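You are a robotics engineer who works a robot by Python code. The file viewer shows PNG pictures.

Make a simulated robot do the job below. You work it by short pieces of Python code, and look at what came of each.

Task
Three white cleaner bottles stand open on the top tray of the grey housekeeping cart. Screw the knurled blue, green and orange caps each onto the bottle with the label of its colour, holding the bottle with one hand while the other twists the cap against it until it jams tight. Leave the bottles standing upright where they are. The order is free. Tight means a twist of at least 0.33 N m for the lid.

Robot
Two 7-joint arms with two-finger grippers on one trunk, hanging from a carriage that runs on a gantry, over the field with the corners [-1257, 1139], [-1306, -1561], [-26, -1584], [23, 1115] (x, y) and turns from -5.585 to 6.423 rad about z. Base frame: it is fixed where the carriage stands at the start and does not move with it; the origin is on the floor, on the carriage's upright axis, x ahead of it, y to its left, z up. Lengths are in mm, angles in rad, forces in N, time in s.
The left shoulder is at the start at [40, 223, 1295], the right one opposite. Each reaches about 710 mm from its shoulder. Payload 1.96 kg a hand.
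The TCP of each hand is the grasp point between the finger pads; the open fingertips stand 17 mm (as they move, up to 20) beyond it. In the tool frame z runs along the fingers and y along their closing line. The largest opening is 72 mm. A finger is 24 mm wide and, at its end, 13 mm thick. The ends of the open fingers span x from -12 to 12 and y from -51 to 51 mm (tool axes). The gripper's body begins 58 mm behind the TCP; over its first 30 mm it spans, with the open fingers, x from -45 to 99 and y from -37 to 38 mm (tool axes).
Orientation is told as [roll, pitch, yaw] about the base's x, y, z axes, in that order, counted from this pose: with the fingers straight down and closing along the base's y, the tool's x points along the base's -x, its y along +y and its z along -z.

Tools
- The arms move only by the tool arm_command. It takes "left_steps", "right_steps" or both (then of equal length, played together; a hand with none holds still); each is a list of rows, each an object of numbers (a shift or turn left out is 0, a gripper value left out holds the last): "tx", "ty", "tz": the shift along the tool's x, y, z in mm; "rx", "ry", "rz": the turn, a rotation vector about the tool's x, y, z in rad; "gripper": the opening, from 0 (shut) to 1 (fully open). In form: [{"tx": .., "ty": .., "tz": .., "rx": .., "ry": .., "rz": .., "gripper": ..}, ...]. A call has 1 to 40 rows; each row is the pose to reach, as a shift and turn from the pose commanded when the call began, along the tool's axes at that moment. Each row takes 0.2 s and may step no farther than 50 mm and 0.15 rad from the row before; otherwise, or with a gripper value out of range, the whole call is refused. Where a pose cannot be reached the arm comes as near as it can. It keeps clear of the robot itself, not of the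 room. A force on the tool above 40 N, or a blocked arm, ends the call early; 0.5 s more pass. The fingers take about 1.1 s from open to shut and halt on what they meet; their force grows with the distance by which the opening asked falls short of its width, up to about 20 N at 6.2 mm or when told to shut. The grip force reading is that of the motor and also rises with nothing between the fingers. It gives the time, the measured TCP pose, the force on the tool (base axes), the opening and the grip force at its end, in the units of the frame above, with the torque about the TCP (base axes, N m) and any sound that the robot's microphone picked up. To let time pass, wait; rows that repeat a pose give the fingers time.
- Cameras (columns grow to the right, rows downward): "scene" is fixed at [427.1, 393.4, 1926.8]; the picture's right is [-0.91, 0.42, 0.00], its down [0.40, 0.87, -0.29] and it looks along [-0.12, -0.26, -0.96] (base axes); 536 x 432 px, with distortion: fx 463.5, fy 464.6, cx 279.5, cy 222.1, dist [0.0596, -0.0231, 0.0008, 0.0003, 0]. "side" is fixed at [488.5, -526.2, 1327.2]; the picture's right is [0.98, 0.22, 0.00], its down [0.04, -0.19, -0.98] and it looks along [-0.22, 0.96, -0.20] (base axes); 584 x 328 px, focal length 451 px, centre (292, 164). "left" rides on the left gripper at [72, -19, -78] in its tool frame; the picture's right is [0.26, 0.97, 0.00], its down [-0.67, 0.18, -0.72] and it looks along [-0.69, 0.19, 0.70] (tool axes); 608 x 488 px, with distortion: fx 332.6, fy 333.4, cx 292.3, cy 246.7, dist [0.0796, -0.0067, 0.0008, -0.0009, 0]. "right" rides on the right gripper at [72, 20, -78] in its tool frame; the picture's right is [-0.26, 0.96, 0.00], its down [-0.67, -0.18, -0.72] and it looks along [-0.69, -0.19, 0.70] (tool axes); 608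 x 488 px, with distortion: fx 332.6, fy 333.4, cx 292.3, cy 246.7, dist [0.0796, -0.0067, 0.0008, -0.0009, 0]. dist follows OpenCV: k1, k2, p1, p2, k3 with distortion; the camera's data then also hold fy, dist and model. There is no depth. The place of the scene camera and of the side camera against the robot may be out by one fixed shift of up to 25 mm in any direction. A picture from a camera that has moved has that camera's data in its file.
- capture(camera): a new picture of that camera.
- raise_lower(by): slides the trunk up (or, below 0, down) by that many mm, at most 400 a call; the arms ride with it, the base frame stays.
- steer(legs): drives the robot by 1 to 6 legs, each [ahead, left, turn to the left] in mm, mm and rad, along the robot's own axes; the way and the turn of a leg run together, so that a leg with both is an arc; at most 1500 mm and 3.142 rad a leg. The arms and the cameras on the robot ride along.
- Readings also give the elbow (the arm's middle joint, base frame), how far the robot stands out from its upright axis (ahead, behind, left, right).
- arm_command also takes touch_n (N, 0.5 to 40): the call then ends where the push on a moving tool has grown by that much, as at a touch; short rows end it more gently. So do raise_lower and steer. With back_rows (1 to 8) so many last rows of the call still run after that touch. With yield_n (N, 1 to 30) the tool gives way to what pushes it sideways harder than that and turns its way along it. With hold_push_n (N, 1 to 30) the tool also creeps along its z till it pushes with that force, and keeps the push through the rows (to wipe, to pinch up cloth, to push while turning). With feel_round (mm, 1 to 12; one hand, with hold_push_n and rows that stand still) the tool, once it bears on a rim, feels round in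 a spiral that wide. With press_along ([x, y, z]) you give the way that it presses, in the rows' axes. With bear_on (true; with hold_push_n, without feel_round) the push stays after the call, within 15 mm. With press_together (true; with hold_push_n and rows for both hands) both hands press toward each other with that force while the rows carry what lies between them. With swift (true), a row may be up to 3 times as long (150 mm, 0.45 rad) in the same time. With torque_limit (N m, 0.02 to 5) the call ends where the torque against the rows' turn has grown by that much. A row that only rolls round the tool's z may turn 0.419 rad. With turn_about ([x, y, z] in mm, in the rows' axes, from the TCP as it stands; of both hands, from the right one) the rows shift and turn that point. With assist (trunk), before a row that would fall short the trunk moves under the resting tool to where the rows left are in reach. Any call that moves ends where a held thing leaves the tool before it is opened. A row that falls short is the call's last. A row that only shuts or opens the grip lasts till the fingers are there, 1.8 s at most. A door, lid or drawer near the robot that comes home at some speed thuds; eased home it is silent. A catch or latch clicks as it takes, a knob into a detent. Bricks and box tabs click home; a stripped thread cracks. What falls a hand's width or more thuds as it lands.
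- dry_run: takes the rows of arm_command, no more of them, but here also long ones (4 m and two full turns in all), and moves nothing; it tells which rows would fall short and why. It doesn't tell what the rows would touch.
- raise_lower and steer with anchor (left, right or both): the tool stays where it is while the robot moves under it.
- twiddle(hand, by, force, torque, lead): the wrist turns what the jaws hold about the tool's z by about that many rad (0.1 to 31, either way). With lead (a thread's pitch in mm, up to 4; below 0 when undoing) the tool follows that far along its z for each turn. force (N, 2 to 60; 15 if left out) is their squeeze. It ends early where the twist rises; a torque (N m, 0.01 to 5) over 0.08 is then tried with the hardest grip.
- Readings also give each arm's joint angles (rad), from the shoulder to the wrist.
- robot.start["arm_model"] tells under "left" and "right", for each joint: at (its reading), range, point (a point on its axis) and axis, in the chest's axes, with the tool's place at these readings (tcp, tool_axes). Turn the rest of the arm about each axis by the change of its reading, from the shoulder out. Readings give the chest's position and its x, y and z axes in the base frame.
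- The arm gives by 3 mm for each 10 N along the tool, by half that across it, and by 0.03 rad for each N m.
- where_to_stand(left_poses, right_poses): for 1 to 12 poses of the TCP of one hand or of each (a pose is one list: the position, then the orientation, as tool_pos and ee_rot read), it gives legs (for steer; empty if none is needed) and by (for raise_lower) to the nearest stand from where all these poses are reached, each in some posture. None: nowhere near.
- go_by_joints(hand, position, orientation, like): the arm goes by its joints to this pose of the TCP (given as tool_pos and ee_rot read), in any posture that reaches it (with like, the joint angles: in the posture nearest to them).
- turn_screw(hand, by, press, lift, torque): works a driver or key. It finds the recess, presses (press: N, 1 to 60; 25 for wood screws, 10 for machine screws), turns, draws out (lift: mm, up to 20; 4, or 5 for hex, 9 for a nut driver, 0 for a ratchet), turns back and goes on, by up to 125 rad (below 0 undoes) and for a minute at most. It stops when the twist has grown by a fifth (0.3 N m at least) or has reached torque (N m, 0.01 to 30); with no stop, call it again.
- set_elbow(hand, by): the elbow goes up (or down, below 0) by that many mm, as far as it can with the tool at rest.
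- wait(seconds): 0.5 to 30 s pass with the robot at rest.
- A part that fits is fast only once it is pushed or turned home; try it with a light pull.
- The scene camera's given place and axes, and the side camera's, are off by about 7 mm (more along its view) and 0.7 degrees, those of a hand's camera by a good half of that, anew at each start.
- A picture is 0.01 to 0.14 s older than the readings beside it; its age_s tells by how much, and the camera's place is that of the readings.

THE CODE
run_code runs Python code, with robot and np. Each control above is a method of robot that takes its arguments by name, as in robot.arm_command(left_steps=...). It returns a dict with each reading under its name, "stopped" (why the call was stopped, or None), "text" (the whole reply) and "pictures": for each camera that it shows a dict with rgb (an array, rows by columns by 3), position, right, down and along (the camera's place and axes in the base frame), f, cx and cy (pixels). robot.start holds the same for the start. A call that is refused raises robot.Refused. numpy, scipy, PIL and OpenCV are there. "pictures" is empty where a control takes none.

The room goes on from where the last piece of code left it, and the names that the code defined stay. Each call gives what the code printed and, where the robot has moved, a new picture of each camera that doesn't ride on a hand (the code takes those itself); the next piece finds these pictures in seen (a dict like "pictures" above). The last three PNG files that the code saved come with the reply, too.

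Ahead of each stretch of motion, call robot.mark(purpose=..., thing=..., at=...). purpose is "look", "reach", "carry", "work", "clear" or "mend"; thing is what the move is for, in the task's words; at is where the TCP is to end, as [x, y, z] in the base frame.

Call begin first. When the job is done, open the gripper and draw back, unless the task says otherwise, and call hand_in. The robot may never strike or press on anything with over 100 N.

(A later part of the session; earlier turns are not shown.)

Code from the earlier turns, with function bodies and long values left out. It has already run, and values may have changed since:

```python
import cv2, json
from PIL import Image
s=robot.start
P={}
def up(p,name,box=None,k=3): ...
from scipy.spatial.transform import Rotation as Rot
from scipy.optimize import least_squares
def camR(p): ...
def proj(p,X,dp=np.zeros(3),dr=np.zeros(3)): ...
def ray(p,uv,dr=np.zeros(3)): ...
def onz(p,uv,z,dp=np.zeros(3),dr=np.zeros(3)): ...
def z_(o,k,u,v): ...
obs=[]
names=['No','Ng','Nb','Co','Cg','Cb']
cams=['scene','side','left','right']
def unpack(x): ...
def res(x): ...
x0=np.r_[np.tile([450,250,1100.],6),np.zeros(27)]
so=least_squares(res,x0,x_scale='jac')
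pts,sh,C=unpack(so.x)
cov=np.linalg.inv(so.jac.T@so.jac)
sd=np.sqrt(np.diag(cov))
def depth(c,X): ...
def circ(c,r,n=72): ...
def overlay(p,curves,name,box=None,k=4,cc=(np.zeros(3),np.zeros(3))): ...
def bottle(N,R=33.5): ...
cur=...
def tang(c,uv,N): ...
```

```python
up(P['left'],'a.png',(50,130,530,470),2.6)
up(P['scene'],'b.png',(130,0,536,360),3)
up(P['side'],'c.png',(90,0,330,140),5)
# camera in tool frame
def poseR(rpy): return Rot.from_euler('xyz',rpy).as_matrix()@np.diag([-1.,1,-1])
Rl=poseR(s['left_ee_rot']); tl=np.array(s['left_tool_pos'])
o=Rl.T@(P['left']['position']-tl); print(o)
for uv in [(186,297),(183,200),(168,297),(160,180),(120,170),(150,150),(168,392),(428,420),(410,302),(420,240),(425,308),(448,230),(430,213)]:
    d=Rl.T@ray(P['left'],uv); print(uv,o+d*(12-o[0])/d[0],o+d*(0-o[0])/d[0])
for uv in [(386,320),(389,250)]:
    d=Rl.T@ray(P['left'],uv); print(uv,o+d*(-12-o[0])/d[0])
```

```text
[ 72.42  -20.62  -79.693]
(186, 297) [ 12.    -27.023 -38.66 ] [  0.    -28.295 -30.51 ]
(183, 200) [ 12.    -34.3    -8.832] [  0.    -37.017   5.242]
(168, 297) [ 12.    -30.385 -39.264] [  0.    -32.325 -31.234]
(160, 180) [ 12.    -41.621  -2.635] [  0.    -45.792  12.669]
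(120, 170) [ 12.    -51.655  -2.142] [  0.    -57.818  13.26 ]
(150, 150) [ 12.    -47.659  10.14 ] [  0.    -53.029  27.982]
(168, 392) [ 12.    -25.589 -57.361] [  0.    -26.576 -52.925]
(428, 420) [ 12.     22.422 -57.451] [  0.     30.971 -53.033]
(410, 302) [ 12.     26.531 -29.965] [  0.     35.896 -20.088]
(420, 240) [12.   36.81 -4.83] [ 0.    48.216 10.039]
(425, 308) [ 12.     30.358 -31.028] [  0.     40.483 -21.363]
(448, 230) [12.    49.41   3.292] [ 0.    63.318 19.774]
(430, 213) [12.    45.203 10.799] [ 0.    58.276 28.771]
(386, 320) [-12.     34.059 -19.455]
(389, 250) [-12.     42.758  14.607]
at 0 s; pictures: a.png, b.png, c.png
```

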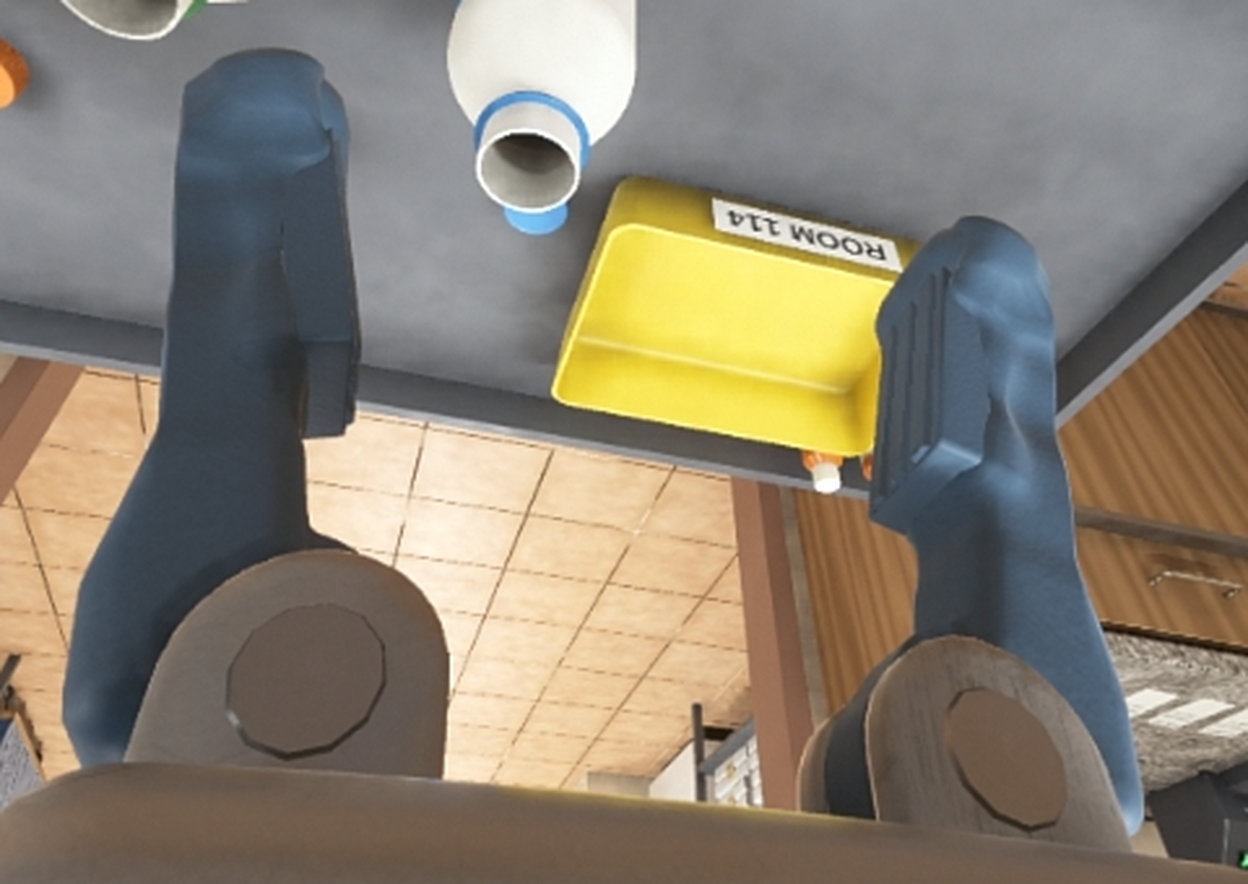

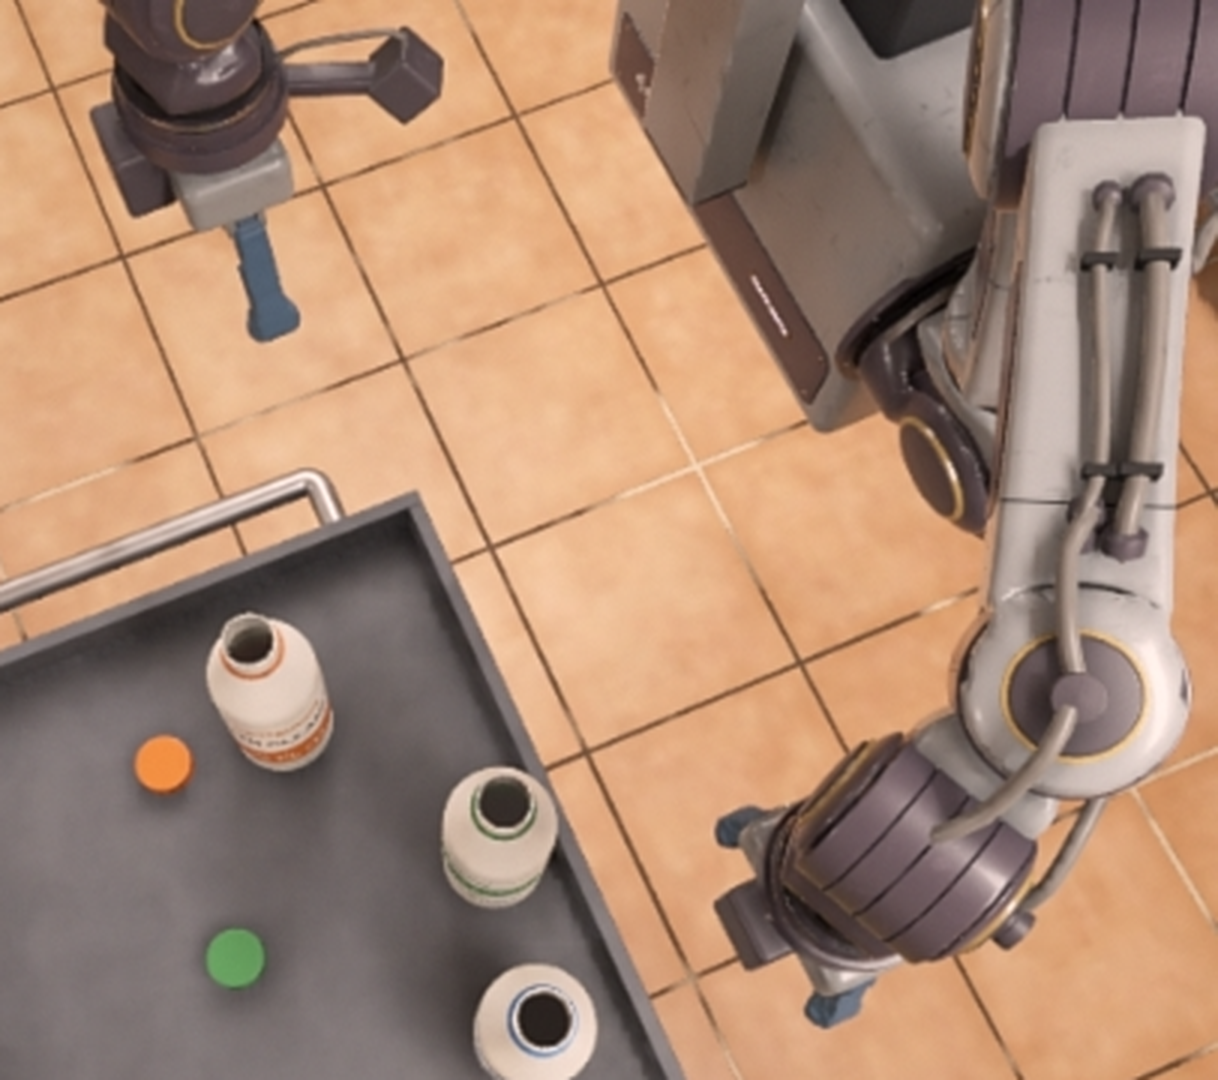

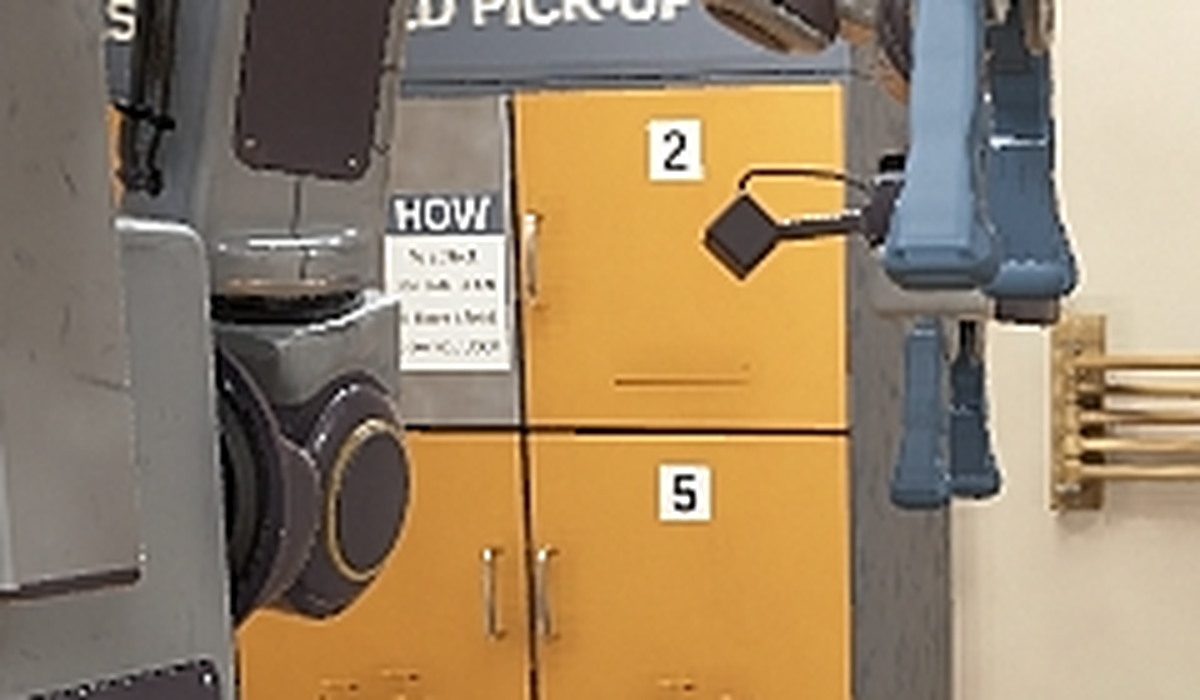

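```python
AM=s['arm_model']
def rv(a,t): return Rot.from_rotvec(np.array(a)/np.linalg.norm(a)*t).as_matrix()
def _K(a):
    a=np.array(a)/np.linalg.norm(a); return np.array([[0,-a[2],a[1]],[a[2],0,-a[0]],[-a[1],a[0],0]])
KK={h:[_K(a) for a in AM[h]['axis']] for h in AM}
def fk(h,q):
    m=AM[h]; R=np.eye(3); t=np.zeros(3); ps=[];ax=[]
    for i in range(7):
        p=np.array(m['point'][i]); ps.append(R@p+t); ax.append(R@m['axis'][i])
        d=q[i]-m['at'][i]; K=KK[h][i]; Ri=np.eye(3)+np.sin(d)*K+(1-np.cos(d))*K@K
        t=t+R@(p-Ri@p); R=R@Ri
    return R@m['tcp']+t, R@np.array(m['tool_axes']).T, np.array(ps), np.array(ax)
def ik(h,p,R,q0,it=60,mid=0.0):
    q=np.array(q0,float); rg=np.array(AM[h]['range'])
    for _ in range(it):
        t,Rc,ps,ax=fk(h,q)
        e=np.r_[(p-t)/300,Rot.from_matrix(R@Rc.T).as_rotvec()]
        if np.linalg.norm(e)<1e-4 and not mid: break
        J=np.vstack([np.cross(ax,t-ps).T/300,ax.T])
        for k in range(2):
            Ji=J.T@np.linalg.inv(J@J.T+1e-3*np.eye(6)); dq=Ji@e
            if mid: 
                u=(q-rg.mean(1))/(np.diff(rg)[:,0]/2); dq+=(np.eye(7)-Ji@J)@(-mid*u**3)
            bl=((q<=rg[:,0]+1e-6)&(dq<0))|((q>=rg[:,1]-1e-6)&(dq>0))
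            if not bl.any(): break
            J[:,bl]=0
        dq*=min(1,0.3/(np.abs(dq).max()+1e-9)); q=np.clip(q+dq,rg[:,0],rg[:,1])
    t,Rc,ps,ax=fk(h,q)
    return q,np.linalg.norm(p-t),np.linalg.norm(Rot.from_matrix(R@Rc.T).as_rotvec()),ps
def Rhold(yaw,th): return poseR([0,-(np.pi/2-th),yaw])
def Rdown(yaw): return poseR([0,0,yaw])
print(Rhold(0,0.17))
def simpath(h,q,ch0,p1,R1,ch1=None,n=20):
    if ch1 is None: ch1=ch0
    p0,R0,_,_=fk(h,q); p1=np.array(p1)-ch1; w=Rot.from_matrix(R0.T@R1).as_rotvec()
    for u in np.linspace(0,1,n+1)[1:]:
        q,ep,er,ps=ik(h,p0+(p1-p0)*u,R0@Rot.from_rotvec(w*u).as_matrix(),q,15)
    return q,ep,er,ps+ch1
for h,sg in (('right',1),('left',-1)):
  for n in ['No','Ng','Nb']:
    for dy in (-60,40,140):
      for yaw in (25,45):
        N=pts[n]; ch=np.array([0,N[1]-sg*dy,1295.])
        q,ep,er,ps=simpath(h,AM[h]['at'],ch,[N[0],N[1],1096],Rhold(sg*np.radians(yaw),0.17))
        print(h,n,dy,yaw,q.round(2),round(ep,1),round(er,2),ps[3].round(),ps[4].round(),ps[5].round())
```

```text
[[-0.169  0.     0.986]
 [ 0.     1.     0.   ]
 [-0.986  0.    -0.169]]
right No -60 25 [ 2.08 -0.4   0.3   2.12  0.7   1.47  0.63] 0.1 0.0 [ 260.   57. 1386.] [ 261.   76. 1181.] [ 277.   38. 1125.]
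right No -60 45 [ 1.79  0.42  0.29  2.   -1.1   0.53 -1.69] 0.0 0.0 [ 281. -153. 1323.] [ 293.  -77. 1131.] [ 311.  -10. 1125.]
right No 40 25 [ 1.98 -0.4   0.64  1.88  0.91  1.27  0.48] 0.0 0.0 [ 263.  -36. 1368.] [ 254.   61. 1187.] [ 277.   38. 1125.]
right No 40 45 [ 1.94 -0.32  0.05  1.84 -1.14  1.04 -1.09] 0.0 0.0 [ 280.  -70. 1359.] [ 327.  -69. 1159.] [ 311.  -10. 1125.]
right No 140 25 [ 1.78 -0.4   0.88  1.55  0.69  1.19 -0.11] 0.0 0.0 [ 270. -131. 1327.] [ 266.   26. 1193.] [ 277.   38. 1125.]
right No 140 45 [ 1.95 -0.4   0.44  1.65 -0.39  1.02 -0.64] 0.0 0.0 [ 268. -140. 1360.] [ 316.  -55. 1178.] [ 311.  -10. 1125.]
right Ng -60 25 [1.46 0.37 1.07 2.41 1.29 1.87 0.02] 0.0 0.0 [ 289.   30. 1253.] [ 205.  206. 1187.] [ 177.  192. 1125.]
right Ng -60 45 [-0.13  0.76  2.57  2.4   0.09  0.39 -2.58] 0.0 0.0 [  38.  -68. 1094.] [ 174.   86. 1114.] [ 211.  143. 1125.]
right Ng 40 25 [ 1.98 -0.4   0.86  2.1   1.47  1.24  0.9 ] 43.5 0.12 [ 260.  122. 1370.] [ 192.  224. 1205.] [ 225.  185. 1158.]
right Ng 40 45 [ 1.94 -0.4   0.14  2.12 -1.47  1.22 -1.54] 22.5 0.07 [ 272.  106. 1355.] [ 258.   98. 1149.] [ 228.  161. 1142.]
right Ng 140 25 [ 1.25 -0.3   1.36  1.7   1.43  1.72 -0.07] 0.0 0.0 [ 267.    3. 1214.] [ 199.  196. 1191.] [ 177.  192. 1125.]
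right Ng 140 45 [ 1.93 -0.4   0.57  1.95 -0.53  1.32 -0.96] 0.0 0.0 [ 268.   17. 1354.] [ 243.   97. 1166.] [ 211.  143. 1125.]
right Nb -60 25 [1.62 0.25 0.94 2.31 1.36 1.77 0.28] 0.0 0.0 [ 298.  177. 1290.] [ 224.  339. 1187.] [ 209.  311. 1125.]
right Nb -60 45 [ 1.61  0.63  0.43  2.27 -1.15  0.5  -2.15] 0.0 0.0 [ 258.   75. 1278.] [ 219.  198. 1118.] [ 243.  263. 1125.]
right Nb 40 25 [1.38 0.04 1.27 2.03 1.46 1.71 0.09] 0.0 0.0 [ 295.  137. 1238.] [ 226.  326. 1191.] [ 209.  311. 1125.]
right Nb 40 45 [ 1.72 -0.06  0.29  2.07 -1.47  0.98 -1.91] 0.0 0.0 [ 301.  144. 1307.] [ 253.  195. 1113.] [ 243.  263. 1125.]
right Nb 140 25 [ 1.53 -0.39  1.15  1.64  1.33  1.46  0.16] 0.0 0.0 [ 270.  144. 1275.] [ 208.  323. 1194.] [ 209.  311. 1125.]
right Nb 140 45 [ 1.97 -0.4   0.55  1.87 -0.4   1.22 -0.78] 0.0 0.0 [ 265.  136. 1363.] [ 265.  220. 1175.] [ 243.  263. 1125.]
left No -60 25 [ 1.92 -0.4  -0.21  2.03 -1.47  1.4  -1.16] 4.6 0.01 [ 277.  176. 1352.] [ 301.  238. 1157.] [ 280.  179. 1128.]
left No -60 45 [ 1.85  0.13  0.01  1.95 -1.39  0.67 -1.57] 0.0 0.0 [ 296.  307. 1340.] [ 303.  299. 1134.] [ 311.  231. 1125.]
left No 40 25 [ 1.98 -0.4   0.64  1.88  0.91  1.27  0.48] 0.0 0.0 [ 263.  256. 1368.] [ 254.  159. 1187.] [ 277.  182. 1125.]
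left No 40 45 [ 1.96 -0.4  -0.02  1.84 -1.16  1.09 -1.  ] 0.0 0.0 [ 273.  271. 1361.] [ 329.  286. 1163.] [ 311.  231. 1125.]
left No 140 25 [ 1.78 -0.4   0.88  1.55  0.69  1.19 -0.11] 0.0 0.0 [ 270.  351. 1326.] [ 266.  195. 1193.] [ 277.  182. 1125.]
left No 140 45 [ 1.95 -0.4   0.44  1.65 -0.39  1.02 -0.65] 0.0 0.0 [ 268.  360. 1359.] [ 316.  276. 1178.] [ 311.  231. 1125.]
left Ng -60 25 [ 0.81  0.65  1.09  2.39 -1.47  0.63 -3.  ] 5.7 0.02 [ 193.  564. 1133.] [ 129.  373. 1091.] [ 183.  341. 1122.]
left Ng -60 45 [ 1.58  0.5   0.27  2.36 -1.47  0.51 -2.35] 0.0 0.0 [ 273.  544. 1270.] [ 183.  446. 1112.] [ 211.  384. 1125.]
left Ng 40 25 [ 1.19  0.11  1.4   2.13  1.39  1.84 -0.2 ] 0.0 0.0 [ 281.  528. 1193.] [ 209.  335. 1187.] [ 177.  336. 1125.]
left Ng 40 45 [ 1.46  0.16  0.54  2.18 -1.46  0.87 -2.36] 0.0 0.0 [ 295.  555. 1244.] [ 202.  446. 1096.] [ 211.  384. 1125.]
left Ng 140 25 [ 1.24 -0.3   1.37  1.69  1.46  1.73 -0.05] 0.0 0.0 [ 266.  523. 1212.] [ 199.  329. 1191.] [ 177.  336. 1125.]
left Ng 140 45 [ 1.92 -0.4   0.57  1.95 -0.54  1.32 -0.97] 0.0 0.0 [ 268.  511. 1354.] [ 243.  431. 1166.] [ 211.  384. 1125.]
left Nb -60 25 [ 0.69  0.7   1.38  2.32 -1.19  0.69 -2.89] 0.0 0.0 [ 175.  693. 1125.] [ 160.  491. 1092.] [ 209.  455. 1125.]
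left Nb -60 45 [ 1.71  0.37  0.17  2.24 -1.47  0.58 -2.09] 0.0 0.0 [ 286.  635. 1302.] [ 224.  570. 1117.] [ 243.  504. 1125.]
left Nb 40 25 [1.39 0.04 1.25 2.04 1.44 1.7  0.08] 0.0 0.0 [ 296.  629. 1240.] [ 226.  442. 1191.] [ 209.  455. 1125.]
left Nb 40 45 [ 1.72 -0.06  0.29  2.07 -1.47  0.98 -1.91] 0.0 0.0 [ 301.  623. 1306.] [ 253.  571. 1113.] [ 243.  504. 1125.]
left Nb 140 25 [ 1.53 -0.4   1.15  1.63  1.35  1.46  0.18] 0.0 0.0 [ 269.  621. 1275.] [ 207.  442. 1193.] [ 209.  455. 1125.]
left Nb 140 45 [ 1.97 -0.4   0.55  1.87 -0.41  1.22 -0.78] 0.0 0.0 [ 265.  631. 1363.] [ 265.  547. 1175.] [ 243.  504. 1125.]
at 0 s; pictures: none, as the robot has not moved
```

```python
import time
RG=np.array(AM['left']['range'])
def marg(q): return np.minimum(q-RG[:,0],RG[:,1]-q)[:6].min()
def manifold(h,p,R,q,step=0.12,n=60):
    out=[]
    q,ep,er,ps=ik(h,p,R,q,80)
    if ep>1 or er>0.01: return out
    out.append((q,ps))
    for sg in (1,-1):
        qq=q.copy(); prev=None
        for i in range(n):
            t,Rc,ps,ax=fk(h,qq); J=np.vstack([np.cross(ax,t-ps).T/300,ax.T]); v=np.linalg.svd(J)[2][-1]
            if prev is None: v=v*sg
            elif v@prev<0: v=-v
            prev=v; q2=qq+step*v
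            if (q2<RG[:,0]).any() or (q2>RG[:,1]).any(): break
            qq,ep,er,ps=ik(h,p,R,q2,4)
            if sg==1: out.append((qq,ps))
            else: out.insert(0,(qq,ps))
    return out
t0=time.time()
# right-hand hold, TCP relative to chest
seeds=[[2.2,0.2,0.3,1.6,0,0.8,-0.5],[1.6,0.5,1.2,1.6,0,0.5,-1.5]]
for dz in (-100,0):
  for dx in (340,430,500):
    for dy in (-150,-50,50):
      for yaw in (15,30,50):
        best=None
        for sd_ in seeds:
            M=manifold('right',np.array([dx,dy,dz]),Rhold(np.radians(yaw),0.17),sd_,0.25,20)
            if M: best=max(M,key=lambda m:marg(m[0])); break
        if best: print(dz,dx,dy,yaw,round(marg(best[0]),2),best[0].round(2),best[1][3].round(),len(M))
        else: print(dz,dx,dy,yaw,None)
print(time.time()-t0)
```

```text
-100 340 -150 15 None
-100 340 -150 30 None
-100 340 -150 50 None
-100 340 -50 15 None
-100 340 -50 30 None
-100 340 -50 50 None
-100 340 50 15 0.15 [ 1.45  0.16  1.38  2.27  0.09  1.86 -1.35] [ 299. -237.  -37.] 16
-100 340 50 30 0.17 [ 2.09 -0.12  0.61  2.34 -1.18  1.56 -1.66] [ 275. -176.  107.] 15
-100 340 50 50 0.16 [ 2.29 -0.18  0.29  2.36 -1.27  1.03 -1.44] [ 249. -168.  148.] 18
-100 430 -150 15 0.11 [ 2.24  0.35  0.03  2.41 -1.33  1.1  -1.66] [ 250. -312.  129.] 17
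-100 430 -150 30 0.18 [ 2.33  0.43 -0.11  2.34 -1.21  0.67 -1.53] [ 231. -333.  142.] 18
-100 430 -150 50 0.37 [ 2.35  0.58 -0.11  2.14 -1.07  0.14 -1.45] [ 212. -369.  133.] 18
-100 430 -50 15 0.25 [ 1.65  0.48  1.46  2.26  1.16  1.38 -0.31] [ 283. -319.   17.] 15
-100 430 -50 30 0.23 [ 2.36 -0.04  0.11  2.28 -0.98  1.08 -1.05] [ 243. -210.  166.] 18
-100 430 -50 50 0.36 [ 2.27  0.24  0.08  2.15 -1.09  0.51 -1.34] [ 252. -283.  142.] 18
-100 430 50 15 0.5 [ 1.44  0.24  1.55  2.02  0.5   1.51 -1.08] [ 297. -258.  -35.] 16
-100 430 50 30 0.43 [ 0.69  0.26  2.    2.09 -0.47  1.04 -2.74] [ 213. -265. -192.] 18
-100 430 50 50 0.47 [ 2.16  0.16  0.51  2.04 -0.66  0.71 -1.16] [ 269. -250.  125.] 17
-100 500 -150 15 0.39 [ 2.4   0.02 -0.03  2.12 -0.61  1.04 -0.59] [ 237. -229.  173.] 19
-100 500 -150 30 0.49 [ 2.3   0.37  0.    2.02 -0.92  0.62 -1.15] [ 240. -317.  141.] 19
-100 500 -150 50 0.68 [ 2.17  0.76  0.32  1.83 -0.7  -0.02 -1.35] [ 216. -397.   87.] 18
-100 500 -50 15 0.5 [ 0.87  0.53  1.98  2.02 -0.4   1.06 -2.4 ] [ 229. -332. -145.] 20
-100 500 -50 30 0.51 [ 2.26  0.19  0.33  2.   -0.55  0.85 -0.9 ] [ 256. -264.  143.] 17
-100 500 -50 50 0.67 [ 2.11  0.46  0.42  1.84 -0.69  0.29 -1.24] [ 257. -329.  101.] 19
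-100 500 50 15 0.67 [ 1.39  0.27  1.48  1.77 -0.15  1.25 -1.68] [ 294. -264.  -48.] 19
-100 500 50 30 0.69 [ 1.15  0.39  1.77  1.82 -0.06  0.89 -1.95] [ 272. -296.  -98.] 18
-100 500 50 50 0.77 [ 1.8   0.41  0.99  1.75 -0.27  0.4  -1.36] [ 285. -306.   41.] 17
0 340 -150 15 None
0 340 -150 30 None
0 340 -150 50 None
0 340 -50 15 None
0 340 -50 30 None
0 340 -50 50 None
0 340 50 15 0.03 [ 2.9  -0.37  1.29  2.26  1.27  0.43  0.96] [ 103. -104.  225.] 2
0 340 50 30 0.13 [ 2.56 -0.06  1.34  2.38  1.3   0.79  0.6 ] [ 188. -181.  212.] 3
0 340 50 50 0.11 [ 1.2   0.32  2.37  2.4   1.27  0.88 -1.02] [ 283. -285.  -75.] 16
0 430 -150 15 0.07 [ 1.28  0.88  2.4   2.45  1.37  0.93 -0.72] [ 219. -411.  -32.] 15
0 430 -150 30 0.14 [ 2.76 -0.08 -0.42  2.38 -1.25  0.6  -0.89] [ 162. -212.  232.] 21
0 430 -150 50 0.3 [ 1.29  1.31  2.1   2.21  0.42 -0.02 -1.48] [ 130. -468.  -11.] 20
0 430 -50 15 0.22 [2.35 0.32 1.21 2.29 1.24 0.9  0.21] [ 229. -280.  172.] 7
0 430 -50 30 0.2 [ 1.23  0.65  2.33  2.31  1.08  0.91 -1.09] [ 253. -365.  -55.] 17
0 430 -50 50 0.3 [ 2.67  0.35  0.19  2.21 -0.73  0.37 -1.  ] [ 176. -307.  207.] 19
0 430 50 15 0.25 [ 2.47 -0.15  1.16  1.98  1.2   0.71  0.42] [ 206. -159.  193.] 5
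0 430 50 30 0.43 [ 1.58  0.33  1.91  2.08  1.03  1.07 -0.84] [ 295. -283.   12.] 23
0 430 50 50 0.44 [ 1.42  0.55  1.97  2.08  0.58  0.6  -1.4 ] [ 274. -338.  -24.] 17
0 500 -150 15 0.36 [ 1.35  0.93  2.12  2.15  0.75  0.85 -1.23] [ 213. -418.  -24.] 18
0 500 -150 30 0.43 [ 1.41  1.08  1.99  2.09  0.49  0.44 -1.42] [ 185. -441.  -13.] 21
0 500 -150 50 0.62 [ 1.52  1.12  1.81  1.89  0.36 -0.12 -1.55] [ 177. -446.    0.] 19
0 500 -50 15 0.51 [ 1.47  0.55  2.    2.01  0.94  1.1  -1.03] [ 276. -337.  -12.] 24
0 500 -50 30 0.49 [ 1.42  0.72  1.99  2.03  0.6   0.73 -1.37] [ 252. -376.  -22.] 17
0 500 -50 50 0.62 [ 1.46  0.83  1.91  1.9   0.44  0.17 -1.53] [ 235. -397.  -12.] 19
0 500 50 15 0.58 [ 1.5   0.18  1.94  1.74  0.89  1.24 -1.08] [ 301. -244.   -8.] 21
0 500 50 30 0.69 [ 1.59  0.38  1.78  1.83  0.56  0.88 -1.25] [ 292. -294.   10.] 18
0 500 50 50 0.75 [ 1.54  0.51  1.8   1.77  0.4   0.37 -1.49] [ 281. -326.   -2.] 17
1.0722174644470215
at 0 s; pictures: none, as the robot has not moved
```

```python
B={k:pts['N'+k].copy() for k in 'ogb'}; CP={k:pts['C'+k].copy() for k in 'ogb'}
def Rz(a): return rv([0,0,1],a)
def spheres(h,q,st,opening=50,sweep=False):
    t,R,ps,ax=fk(h,q); sg=-1 if h=='left' else 1
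    S=[]
    for u in (0,.33,.66): S.append(np.r_[ps[1]+(ps[3]-ps[1])*u,55])
    S.append(np.r_[ps[3],58])
    for u in (.3,.5,.75): S.append(np.r_[ps[3]+(ps[4]-ps[3])*u,42])
    S+= [np.r_[ps[4],48],np.r_[ps[5],48]]
    for l,r in [([0,0,-125],38),([0,0,-95],38),([-22,0,-80],26),([80,sg*21,-85],24),([0,20,-60],18),([0,-20,-60],18)]: S.append(np.r_[t+R@l,r])
    S=np.array(S); S[:,:3]=S[:,:3]@Rz(st[3]).T+st[:3]; return S
prof=np.array([[0,1141],[20,1141],[20,1118],[36,1072],[36,940]],float)
def dbot(S,b):
    p=np.c_[np.linalg.norm(S[:,:2]-b[:2],axis=1),S[:,2]]; d=np.full(len(S),1e9)
    for a,c in zip(prof[:-1],prof[1:]):
        u=np.clip((p-a)@(c-a)/((c-a)@(c-a)),0,1); d=np.minimum(d,np.linalg.norm(p-a-u[:,None]*(c-a),axis=1))
    ins=(p[:,1]<1141)&(p[:,0]<np.interp(p[:,1],[940,1072,1118,1141],[36,36,20,20]))
    return np.where(ins,-d,d)-S[:,3]
def clr(S): return np.min([dbot(S,b) for b in B.values()],axis=0)
def tochest(st,p,R): return Rz(st[3]).T@(np.array(p)-st[:3]), Rz(st[3]).T@R
for h in ('left','right'):
  sg=1 if h=='left' else -1
  for z in (1200,1295):
    for hd in (0,-0.35*sg):
      for ysh in (-100,0,100,200,300,400):
        sh_=Rz(hd)@[40,sg*223,0]; st=np.array([0,ysh-sh_[1],z,hd])
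        p,R=tochest(st,[*CP['o'][:2],962],Rdown(sg*np.pi/2))
        M=manifold(h,p,R,[2.0,0.1,0,1.2,0,-0.8,0],0.15,20)
        if not M: print(h,st.round(2),None); continue
        sc=[clr(spheres(h,q,st))[:8].min() for q,_ in M]; mg=[marg(q) for q,_ in M]; i=np.argmax(sc); j=np.argmax(mg)
        print(h,st.round(2),'best clr',round(sc[i]),M[i][0].round(2),'| mid',round(sc[j]),M[j][0].round(2),'min',round(min(sc)))
```

```text
left [   0. -323. 1200.    0.] best clr 8 [ 1.58  0.35  0.14  0.25  0.56 -1.29  0.68] | mid -15 [ 1.76  0.4  -0.06  0.58  0.04 -1.16  1.13] min -39
left [   0. -223. 1200.    0.] best clr 19 [ 1.67  0.21  0.57  0.41  1.16 -0.92  0.35] | mid 10 [ 1.87  0.29  0.33  0.85  0.69 -0.92  0.81] min -16
left [   0. -123. 1200.    0.] best clr 17 [ 1.81  0.15  0.66  0.8   1.04 -0.76  0.75] | mid 11 [ 1.87  0.15  0.53  0.9   0.86 -0.81  0.91] min -8
left [   0.  -23. 1200.    0.] best clr 14 [ 1.81 -0.28 -0.49  0.74 -0.93 -0.87  2.51] | mid 1 [ 1.84 -0.09  0.53  0.81  0.82 -0.89  1.12] min -13
left [   0.   77. 1200.    0.] best clr 5 [ 1.65 -0.34 -0.19  0.37 -0.64 -1.21  2.5 ] | mid -13 [ 1.54 -0.31 -0.17  0.16 -0.68 -1.32  2.55] min -25
left [   0.  177. 1200.    0.] None
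left [   0.   -295.76 1200.     -0.35] best clr 34 [ 2.18  1.02  0.31  1.08  1.04 -0.6   0.38] | mid 3 [ 2.11  0.56 -0.78  1.22 -0.59 -0.75  1.5 ] min 2
left [   0.   -195.76 1200.     -0.35] best clr 36 [ 1.7   0.1  -1.38  1.23 -1.42 -0.19  2.16] | mid 8 [ 2.23  0.37 -0.54  1.51 -0.28 -0.67  1.48] min 8
left [   0.    -95.76 1200.     -0.35] best clr 34 [ 1.81 -0.17 -1.19  1.4  -1.27 -0.29  2.26] | mid 19 [ 2.22  0.63  0.3   1.53  0.74 -0.54  1.15] min 10
left [   0.      4.24 1200.     -0.35] best clr 33 [ 1.79  0.62  1.17  1.28  1.35 -0.24  1.01] | mid 12 [ 2.15  0.36  0.35  1.49  0.61 -0.61  1.44] min 8
left [   0.    104.24 1200.     -0.35] best clr 31 [ 1.91 -0.38 -0.73  1.13 -1.04 -0.58  2.72] | mid 10 [ 1.95  0.17  0.66  1.18  0.88 -0.65  1.42] min 2
left [   0.    204.24 1200.     -0.35] best clr 27 [ 1.77 -0.3  -0.35  0.63 -0.81 -1.    2.87] | mid -14 [ 1.84 -0.22  0.36  0.78  0.54 -1.    1.76] min -30
left [   0. -323. 1295.    0.] None
left [   0. -223. 1295.    0.] best clr 18 [ 1.42  0.18  0.45  0.29  0.79 -0.97  0.62] | mid 2 [ 1.61  0.24  0.19  0.69  0.33 -0.89  1.08] min -11
left [   0. -123. 1295.    0.] best clr 21 [ 1.51  0.06  0.63  0.49  0.93 -0.75  0.72] | mid 11 [ 1.6   0.09  0.48  0.7   0.7  -0.77  0.96] min -2
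left [   0.  -23. 1295.    0.] best clr 14 [ 1.45 -0.18 -0.49  0.35 -0.83 -0.91  2.52] | mid -3 [ 1.6  -0.15  0.31  0.67  0.48 -0.87  1.35] min -6
left [   0.   77. 1295.    0.] None
left [   0.  177. 1295.    0.] None
left [   0.   -295.76 1295.     -0.35] best clr 42 [ 1.58  1.05  0.89  0.83  1.04 -0.44  0.24] | mid 11 [ 1.9   0.78 -0.26  1.11 -0.04 -0.69  1.13] min 9
left [   0.   -195.76 1295.     -0.35] best clr 47 [ 1.43  0.14 -1.36  1.04 -1.34  0.03  2.3 ] | mid 24 [ 1.96  0.77  0.14  1.33  0.47 -0.5   1.  ] min 16
left [   0.    -95.76 1295.     -0.35] best clr 45 [ 1.48 -0.14 -1.29  1.2  -1.27 -0.03  2.42] | mid 23 [ 1.94  0.56  0.23  1.41  0.46 -0.45  1.26] min 19
left [   0.      4.24 1295.     -0.35] best clr 44 [ 1.45  0.58  1.35  1.1   1.28 -0.04  0.88] | mid 22 [ 1.83  0.39  0.49  1.31  0.64 -0.45  1.36] min 16
left [   0.    104.24 1295.     -0.35] best clr 42 [1.33 0.15 1.77 0.48 1.43 0.25 0.64] | mid 20 [ 1.65  0.15  0.75  0.96  0.9  -0.49  1.3 ] min 9
left [   0.    204.24 1295.     -0.35] best clr 19 [ 1.42 -0.24 -0.3   0.3  -0.55 -1.06  2.69] | mid 19 [ 1.42 -0.24 -0.3   0.3  -0.55 -1.06  2.69] min -25
right [   0.  123. 1200.    0.] best clr 9 [ 1.57 -0.35 -0.14  0.22 -0.57 -1.31  2.48] | mid 7 [ 1.51 -0.34 -0.13  0.11 -0.56 -1.37  2.46] min -23
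right [   0.  223. 1200.    0.] best clr 19 [ 1.66 -0.2  -0.56  0.37 -1.18 -0.94  2.82] | mid -6 [ 1.85 -0.12  0.47  0.83  0.73 -0.91  1.21] min -24
right [   0.  323. 1200.    0.] best clr 17 [ 1.8  -0.15 -0.68  0.78 -1.06 -0.75  2.42] | mid 7 [ 1.87  0.13  0.54  0.9   0.86 -0.81  0.92] min -8
right [   0.  423. 1200.    0.] best clr 14 [ 1.8   0.28  0.52  0.71  0.97 -0.86  0.59] | mid 6 [ 1.88  0.27  0.34  0.87  0.7  -0.9   0.83] min -11
right [   0.  523. 1200.    0.] best clr 5 [ 1.65  0.35  0.19  0.37  0.63 -1.21  0.64] | mid -20 [ 1.8   0.38 -0.1   0.65 -0.04 -1.13  1.22] min -36
right [   0.  623. 1200.    0.] None
right [   0.     95.76 1200.      0.35] best clr 34 [ 1.91 -0.38 -0.71  1.09 -1.03 -0.6   2.75] | mid 8 [ 1.94  0.14  0.66  1.14  0.89 -0.67  1.42] min 2
right [   0.    195.76 1200.      0.35] best clr 36 [ 1.72  0.6   1.29  1.23  1.43 -0.18  0.98] | mid 13 [ 2.11  0.38  0.45  1.45  0.72 -0.59  1.4 ] min 8
right [   0.    295.76 1200.      0.35] best clr 34 [ 1.91  0.85  1.    1.39  1.29 -0.27  0.87] | mid 16 [ 2.23  0.57  0.24  1.55  0.65 -0.56  1.22] min 10
right [   0.    395.76 1200.      0.35] best clr 34 [ 1.76  0.07 -1.29  1.29 -1.34 -0.26  2.12] | mid 8 [ 2.23  0.35 -0.53  1.52 -0.27 -0.66  1.5 ] min 8
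right [   0.    495.76 1200.      0.35] best clr 31 [ 2.19  1.02  0.32  1.12  1.05 -0.57  0.4 ] | mid 3 [ 2.12  0.53 -0.77  1.26 -0.58 -0.73  1.51] min 2
right [   0.    595.76 1200.      0.35] best clr 27 [ 1.95  0.98  0.06  0.67  0.75 -1.    0.33] | mid -5 [ 2.1   0.9  -0.45  0.87 -0.04 -1.02  0.97] min -42
right [   0.  123. 1295.    0.] None
right [   0.  223. 1295.    0.] best clr 18 [ 1.43 -0.18 -0.45  0.29 -0.8  -0.96  2.52] | mid -6 [ 1.58 -0.18  0.3   0.64  0.48 -0.89  1.37] min -15
right [   0.  323. 1295.    0.] best clr 21 [ 1.48 -0.04 -0.65  0.42 -0.97 -0.76  2.47] | mid 8 [ 1.6   0.07  0.48  0.7   0.71 -0.77  0.98] min -2
right [   0.  423. 1295.    0.] best clr 14 [ 1.45  0.18  0.49  0.34  0.83 -0.92  0.62] | mid 2 [ 1.61  0.23  0.27  0.69  0.43 -0.87  1.  ] min -6
right [   0.  523. 1295.    0.] None
right [   0.  623. 1295.    0.] None
right [   0.     95.76 1295.      0.35] best clr 49 [1.23 0.09 2.35 0.32 1.41 0.79 0.37] | mid 18 [ 1.63  0.11  0.75  0.91  0.91 -0.52  1.3 ] min 9
right [   0.    195.76 1295.      0.35] best clr 47 [1.4  0.55 1.47 1.04 1.34 0.03 0.84] | mid 21 [ 1.82  0.37  0.5   1.29  0.65 -0.45  1.38] min 16
right [   0.    295.76 1295.      0.35] best clr 45 [ 1.46  0.84  1.34  1.2   1.25 -0.04  0.73] | mid 22 [ 1.93  0.54  0.25  1.41  0.47 -0.45  1.28] min 19
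right [   0.    395.76 1295.      0.35] best clr 44 [ 1.48  0.12 -1.27  1.1  -1.27 -0.05  2.26] | mid 21 [ 1.98  0.71  0.08  1.35  0.38 -0.51  1.08] min 16
right [   0.    495.76 1295.      0.35] best clr 41 [ 1.35  0.53 -1.41  0.56 -1.38  0.06  2.39] | mid 9 [ 1.88  0.7  -0.39  1.13 -0.23 -0.66  1.3 ] min 9
right [   0.    595.76 1295.      0.35] best clr 19 [ 1.28  0.92  0.48  0.24  0.55 -1.09  0.44] | mid -2 [ 1.55  0.98  0.02  0.57  0.   -0.98  0.94] min -27
at 0 s; pictures: none, as the robot has not moved
```

```python
def row(p0,R0,p,R,g=None):
    t=R0.T@(np.array(p,float)-p0); w=Rot.from_matrix(R0.T@R).as_rotvec()
    d=dict(tx=t[0],ty=t[1],tz=t[2],rx=w[0],ry=w[1],rz=w[2]); d={k:float(v) for k,v in d.items()}
    if g is not None: d['gripper']=float(g)
    return d
r=robot.dry_run(left_steps=[row(tl,Rl,[521,105,1220],Rdown(-1.57)),row(tl,Rl,[521,105,962],Rdown(-1.57))])
print({k:v for k,v in r.items() if k!='pictures'})
r=robot.where_to_stand(left_poses=[[525,254,962,0,0,0],[332,264,1150,0,0,0]],right_poses=[[332,264,1096,0,-1.4,0.7]])
print({k:v for k,v in r.items() if k!='pictures'})
```

```text
{'stopped': None, 'text': 'every row is in reach', 'every row is in reach': ''}
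{'stopped': None, 'text': 'legs: [[0.0, 75.0, 0.0], [0.0, 0.0, -0.262]]\nby: -100.0', 'legs': [[0.0, 75.0, 0.0], [0.0, 0.0, -0.262]], 'by': -100.0}
at 0 s; pictures: scene, side
```

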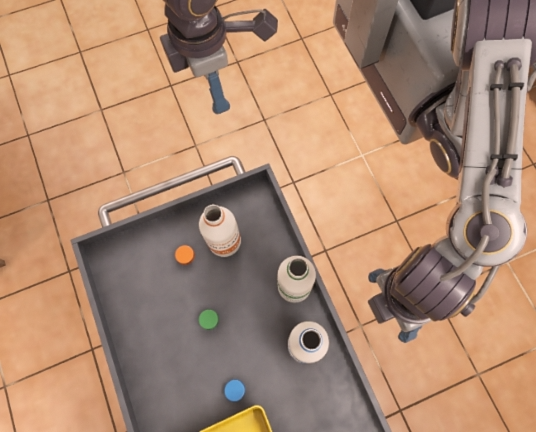

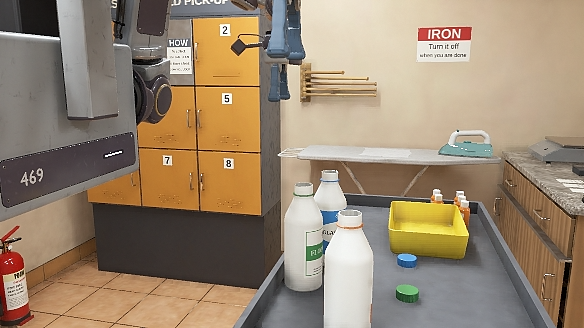

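```python
def midsol(h,st,p,R,seeds):
    p,R=tochest(st,p,R); best=None
    for sd_ in seeds:
        M=manifold(h,p,R,sd_,0.2,20)
        if M: return M
    return []
def mg5(q): return np.minimum(q-RG[:,0],RG[:,1]-q)[:6].min()
def sdist(A,Bs): return (np.linalg.norm(A[:,None,:3]-Bs[None,:,:3],axis=2)-A[:,3:4]-Bs[None,:,3]).min()
def evalst(ch,k,st,yaws):
    hh='right' if ch=='left' else 'left'; sg=1 if ch=='left' else -1
    M=midsol(ch,st,[*CP[k][:2],962],Rdown(-sg*np.pi/2*0.5),[[2.0,0.2,0.1,1.3,0,-0.6,-0.5]])
    if not M: return None
    qp=max(M,key=lambda m:mg5(m[0]))[0]; cp=clr(spheres(ch,qp,st))[:8].min()
    M=midsol(ch,st,[*B[k][:2],1146],Rdown(0),[[2.6,0.2,0.1,1.8,0,-0.9,0]])
    if not M: return None
    qt=max(M,key=lambda m:mg5(m[0]))[0]; St=spheres(ch,qt,st)
    St=np.vstack([St,np.c_[circ([*B[k][:2],1146+85],83,16),np.full(16,24)]])
    out=[]
    for yaw in yaws:
        M=midsol(hh,st,[*B[k][:2],1096],Rhold(sg*np.radians(yaw),0.17),seeds[:1])
        if not M: continue
        qh=max(M,key=lambda m:mg5(m[0]))[0]; Sh=spheres(hh,qh,st)
        c1=np.min([dbot(Sh,b).min() for kk,b in B.items() if kk!=k])
        out.append((min(mg5(qh),c1/80),yaw,mg5(qh),c1,sdist(Sh[:9],St),qh))
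    if not out: return None
    o=max(out,key=lambda a:a[0])
    return dict(sc=min(o[0],mg5(qp),mg5(qt)+0.1,cp/50,o[4]/60),st=st,pick=(round(mg5(qp),2),round(cp)),tw=round(mg5(qt),2),hold=(o[1],round(o[2],2),round(o[3]),round(o[4])),qh=o[5].round(2))
t0=time.time(); RES={}
for ch in ('left','right'):
  sg=1 if ch=='left' else -1
  for k in 'ogb':
    L=[]
    for x in (0,-50):
      for dy in (0,70,140,210):
        for z in (1160,1240):
          for hd in (0.25,0.45):
            e=evalst(ch,k,np.array([x,round(B[k][1]-sg*dy),z,-sg*hd]),(10,25,40))
            if e: L.append(e)
    L.sort(key=lambda e:-e['sc']); RES[ch,k]=L
    print(ch,k,time.time()-t0)
    for e in L[:5]: print('  ',round(e['sc'],2),e['st'],*map(float,e['pick']),'|',e['tw'],'|',*map(float,e['hold']),e['qh'])
```

```text
left o 2.8173108100891113
   0.34 [   0.     40.   1240.     -0.45] 0.83 19.0 | 0.3 | 40.0 0.34 131.0 66.0 [ 1.18 -0.06  1.53  1.56 -0.04  0.5  -1.93]
   0.34 [   0.    110.   1240.     -0.45] 0.68 17.0 | 0.41 | 40.0 0.57 131.0 66.0 [ 1.23  0.17  1.51  1.7  -0.03  0.41 -1.88]
   0.32 [   0.     40.   1240.     -0.25] 0.59 16.0 | 0.43 | 40.0 0.56 131.0 66.0 [ 1.17  0.16  1.53  1.75 -0.13  0.65 -1.96]
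   0.3 [   0.    -30.   1240.     -0.25] 0.75 16.0 | 0.36 | 40.0 0.3 131.0 66.0 [ 1.17 -0.1   1.5   1.53 -0.16  0.69 -1.95]
   0.24 [   0.    110.   1240.     -0.25] 0.36 12.0 | 0.52 | 40.0 0.63 131.0 66.0 [ 1.71  0.25  0.92  1.88 -0.45  0.62 -1.51]
left g 5.217699766159058
   0.51 [ -50.    264.   1240.     -0.45] 0.56 59.0 | 0.41 | 40.0 0.59 116.0 66.0 [ 1.44  0.21  1.22  1.93 -0.27  0.57 -1.76]
   0.41 [   0.    194.   1240.     -0.25] 0.57 82.0 | 0.32 | 40.0 0.41 116.0 66.0 [ 1.64  0.01  0.91  2.1  -0.73  1.05 -1.79]
   0.4 [   0.    264.   1240.     -0.45] 0.67 89.0 | 0.31 | 40.0 0.4 116.0 66.0 [ 1.82  0.01  0.75  2.11 -0.75  0.79 -1.61]
   0.39 [ -50.    194.   1240.     -0.45] 0.74 78.0 | 0.29 | 40.0 0.42 116.0 66.0 [ 1.08  0.02  1.53  1.79 -0.1   0.65 -2.06]
   0.39 [ -50.    194.   1240.     -0.25] 0.39 39.0 | 0.41 | 40.0 0.57 116.0 66.0 [ 1.26  0.19  1.34  1.95 -0.32  0.81 -1.96]
left b 7.778801679611206
   0.4 [   0.    383.   1240.     -0.25] 0.43 60.0 | 0.45 | 10.0 0.4 47.0 52.0 [ 1.64  0.02  1.08  2.11 -0.08  1.61 -1.18]
   0.4 [ -50.    313.   1240.     -0.25] 0.46 33.0 | 0.43 | 25.0 0.43 32.0 65.0 [ 1.14  0.03  1.39  1.79 -0.57  1.03 -2.2 ]
   0.4 [   0.    383.   1240.     -0.45] 0.71 75.0 | 0.39 | 25.0 0.5 32.0 65.0 [ 1.38  0.1   1.15  2.02 -0.57  1.   -1.97]
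   0.4 [ -50.    383.   1240.     -0.45] 0.65 56.0 | 0.4 | 25.0 0.51 32.0 65.0 [ 1.13  0.11  1.48  1.82 -0.28  0.82 -2.06]
   0.38 [   0.    313.   1240.     -0.25] 0.62 68.0 | 0.38 | 25.0 0.38 32.0 65.0 [ 0.87 -0.02  1.41  1.92 -1.03  1.01 -2.85]
right o 10.546674489974976
   0.33 [   0.    110.   1240.      0.45] 0.68 17.0 | 0.41 | 10.0 0.33 36.0 66.0 [ 1.19 -0.07  1.34  1.68 -0.59  1.1  -2.12]
   0.29 [ -50.    110.   1160.      0.25] 0.29 15.0 | 0.3 | 10.0 0.52 28.0 66.0 [ 1.36  0.12  1.66  1.75  0.07  1.22 -1.66]
   0.2 [   0.    110.   1240.      0.25] 0.4 12.0 | 0.52 | 10.0 0.47 16.0 66.0 [ 1.53  0.06  1.1   1.86 -0.45  1.35 -1.61]
   0.16 [   0.    180.   1240.      0.25] 0.6 12.0 | 0.43 | 10.0 0.24 13.0 66.0 [ 1.43 -0.16  1.22  1.65 -0.28  1.38 -1.57]
   0.15 [ -50.    180.   1240.      0.45] 0.78 8.0 | 0.4 | 25.0 0.15 20.0 65.0 [ 1.17 -0.25  1.51  1.3  -0.16  0.67 -1.92]
right g 12.831383228302002
   0.51 [ -50.    264.   1240.      0.45] 0.63 74.0 | 0.41 | 40.0 0.59 47.0 66.0 [ 1.44  0.21  1.22  1.93 -0.27  0.57 -1.76]
   0.45 [ -50.    334.   1240.      0.25] 0.45 45.0 | 0.41 | 40.0 0.57 47.0 66.0 [ 1.26  0.19  1.34  1.94 -0.32  0.81 -1.96]
   0.41 [   0.    334.   1240.      0.25] 0.6 87.0 | 0.32 | 40.0 0.41 47.0 66.0 [ 1.52  0.06  0.99  2.1  -0.7   1.02 -1.92]
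   0.4 [   0.    264.   1240.      0.45] 0.69 86.0 | 0.31 | 40.0 0.4 47.0 66.0 [ 1.82  0.    0.75  2.11 -0.75  0.79 -1.61]
   0.39 [ -50.    334.   1240.      0.45] 0.79 81.0 | 0.29 | 40.0 0.42 47.0 66.0 [ 1.07  0.02  1.54  1.79 -0.1   0.65 -2.07]
right b 15.331220388412476
   0.5 [   0.    383.   1240.      0.45] 0.64 70.0 | 0.4 | 40.0 0.52 96.0 66.0 [ 1.65  0.13  0.98  1.99 -0.48  0.66 -1.64]
   0.49 [ -50.    383.   1240.      0.45] 0.5 39.0 | 0.39 | 40.0 0.61 96.0 66.0 [ 1.12  0.21  1.61  1.78  0.02  0.46 -1.98]
   0.49 [   0.    453.   1240.      0.25] 0.52 59.0 | 0.39 | 40.0 0.51 96.0 66.0 [ 1.47  0.13  1.11  2.   -0.47  0.91 -1.81]
   0.37 [ -50.    453.   1240.      0.45] 0.73 55.0 | 0.28 | 40.0 0.37 96.0 66.0 [ 1.08 -0.03  1.6   1.64 -0.02  0.55 -2.04]
   0.35 [   0.    453.   1240.      0.45] 0.78 77.0 | 0.25 | 40.0 0.44 96.0 66.0 [ 0.95  0.04  1.6   1.87 -0.09  0.7  -2.2 ]
at 0 s; pictures: none, as the robot has not moved
```

```python
def show(k,st,yaws):
    e=evalst('left',k,np.array(st,float),yaws)
    if e: print(k,round(e['sc'],2),e['st'],*map(float,e['pick']),'|',e['tw'],'|',*map(float,e['hold']),e['qh'])
    else: print(k,st,None)
for z in (1295,1250):
    for st in ([0,100,z,-0.42],[0,80,z,-0.35]): show('o',st,(40,))
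    for st in ([-30,270,z,-0.42],[-30,320,z,-0.42],[-25,310,z,-0.35]): show('g',st,(40,))
    for st in ([-30,320,z,-0.42],[-25,310,z,-0.35],[-20,385,z,-0.42]): show('b',st,(20,))
# tub rim
def tri(L):
    A=np.zeros((3,3)); b=np.zeros(3)
    for p,cc,uv in L:
        d=ray(p,uv,cc[1]); o=p['position']+cc[0]; Mx=np.eye(3)-np.outer(d,d); A+=Mx; b+=Mx@o
    return np.linalg.solve(A,b)
print('tub corner',tri([(P['scene'],C['scene'],z_((140,170),4,482,945))),(P['side'],C['side'],z_((240,150),5,750,397))),(P['left'],C['left'],(1152/4,870/4))]))
print('tray corner',tri([(P['scene'],C['scene'],(71.5,240)),(P['right'],C['right'],(934-608,223))]))
```

```text
Traceback (most recent call last):
  File "code11", line 16
    print('tub corner',tri([(P['scene'],C['scene'],z_((140,170),4,482,945))),(P['side'],C['side'],z_((240,150),5,750,397))),(P['left'],C['left'],(1152/4,870/4))]))
                                                                           ^
SyntaxError: closing parenthesis ')' does not match opening parenthesis '['
at 0 s; pictures: none, as the robot has not moved
```

```python
def show(k,st,yaws):
    e=evalst('left',k,np.array(st,float),yaws)
    if e: print(k,round(e['sc'],2),e['st'],*map(float,e['pick']),'|',e['tw'],'|',*map(float,e['hold']),e['qh'])
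    else: print(k,st,None)
for z in (1295,1250):
    for st in ([0,100,z,-0.42],[0,80,z,-0.35]): show('o',st,(40,))
    for st in ([-30,270,z,-0.42],[-30,320,z,-0.42],[-25,310,z,-0.35]): show('g',st,(40,))
    for st in ([-30,320,z,-0.42],[-25,310,z,-0.35],[-20,385,z,-0.42]): show('b',st,(20,))
def tri(L):
    A=np.zeros((3,3)); b=np.zeros(3)
    for p,cc,uv in L:
        d=ray(p,uv,cc[1]); o=p['position']+cc[0]; Mx=np.eye(3)-np.outer(d,d); A+=Mx; b+=Mx@o
    return np.linalg.solve(A,b)
print('tub corner',tri([(P['scene'],C['scene'],z_((140,170),4,482,945)),(P['side'],C['side'],z_((240,150),5,750,397)),(P['left'],C['left'],(1152/4,870/4))]))
print('tray corner',tri([(P['scene'],C['scene'],(71.5,240)),(P['right'],C['right'],(934-608,223))]))
```

```text
o 0.41 [   0.    100.   1295.     -0.42] 0.66 20.0 | 0.56 | 40.0 0.56 131.0 66.0 [ 0.96  0.16  1.62  1.6  -0.07  0.35 -2.15]
o 0.44 [   0.     80.   1295.     -0.35] 0.61 22.0 | 0.57 | 40.0 0.57 131.0 66.0 [ 0.95  0.17  1.6   1.63 -0.13  0.42 -2.17]
g 0.5 [ -30.    270.   1295.     -0.42] 0.5 73.0 | 0.42 | 40.0 0.59 116.0 66.0 [ 1.37  0.21  0.99  1.92 -0.57  0.56 -1.92]
g 0.31 [ -30.    320.   1295.     -0.42] 0.31 54.0 | 0.54 | 40.0 0.56 116.0 66.0 [ 1.61  0.21  0.69  1.96 -0.8   0.51 -1.77]
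g 0.25 [ -25.    310.   1295.     -0.35] 0.25 30.0 | 0.55 | 40.0 0.5 116.0 66.0 [ 1.65  0.19  0.58  2.02 -0.94  0.61 -1.81]
b 0.27 [ -30.    320.   1295.     -0.42] 0.79 76.0 | 0.37 | 20.0 0.27 37.0 65.0 [ 0.77 -0.13  1.42  1.6  -0.74  0.79 -2.6 ]
b 0.28 [ -25.    310.   1295.     -0.35] 0.72 71.0 | 0.4 | 20.0 0.28 37.0 65.0 [ 0.78 -0.13  1.38  1.61 -0.87  0.84 -2.65]
b 0.46 [ -20.    385.   1295.     -0.42] 0.64 73.0 | 0.48 | 20.0 0.52 37.0 65.0 [ 0.76  0.12  1.49  1.83 -0.69  0.76 -2.62]
o 0.34 [   0.    100.   1250.     -0.42] 0.68 17.0 | 0.44 | 40.0 0.57 131.0 66.0 [ 1.19  0.17  1.51  1.7  -0.07  0.44 -1.92]
o 0.31 [   0.     80.   1250.     -0.35] 0.62 15.0 | 0.45 | 40.0 0.59 131.0 66.0 [ 1.08  0.19  1.61  1.73 -0.05  0.51 -2.03]
g 0.5 [ -30.    270.   1250.     -0.42] 0.55 69.0 | 0.43 | 40.0 0.5 116.0 66.0 [ 1.64  0.16  0.91  2.02 -0.56  0.67 -1.69]
g 0.34 [ -30.    320.   1250.     -0.42] 0.34 53.0 | 0.49 | 40.0 0.46 116.0 66.0 [ 1.89  0.1   0.56  2.05 -0.86  0.62 -1.56]
g 0.26 [ -25.    310.   1250.     -0.35] 0.26 17.0 | 0.5 | 40.0 0.4 116.0 66.0 [ 1.94  0.03  0.44  2.12 -1.03  0.73 -1.59]
b 0.26 [ -30.    320.   1250.     -0.42] 0.77 70.0 | 0.32 | 20.0 0.26 37.0 65.0 [ 0.99 -0.14  1.39  1.7  -0.7   0.99 -2.43]
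b 0.26 [ -25.    310.   1250.     -0.35] 0.73 67.0 | 0.36 | 20.0 0.26 37.0 65.0 [ 0.93 -0.14  1.39  1.72 -0.86  1.01 -2.6 ]
b 0.46 [ -20.    385.   1250.     -0.42] 0.66 70.0 | 0.41 | 20.0 0.51 37.0 65.0 [ 0.92  0.11  1.48  1.93 -0.66  0.93 -2.52]
tub corner [ 491.894  447.758 1001.452]
tray corner [726.418 -20.314 965.789]
at 0 s; pictures: none, as the robot has not moved
```

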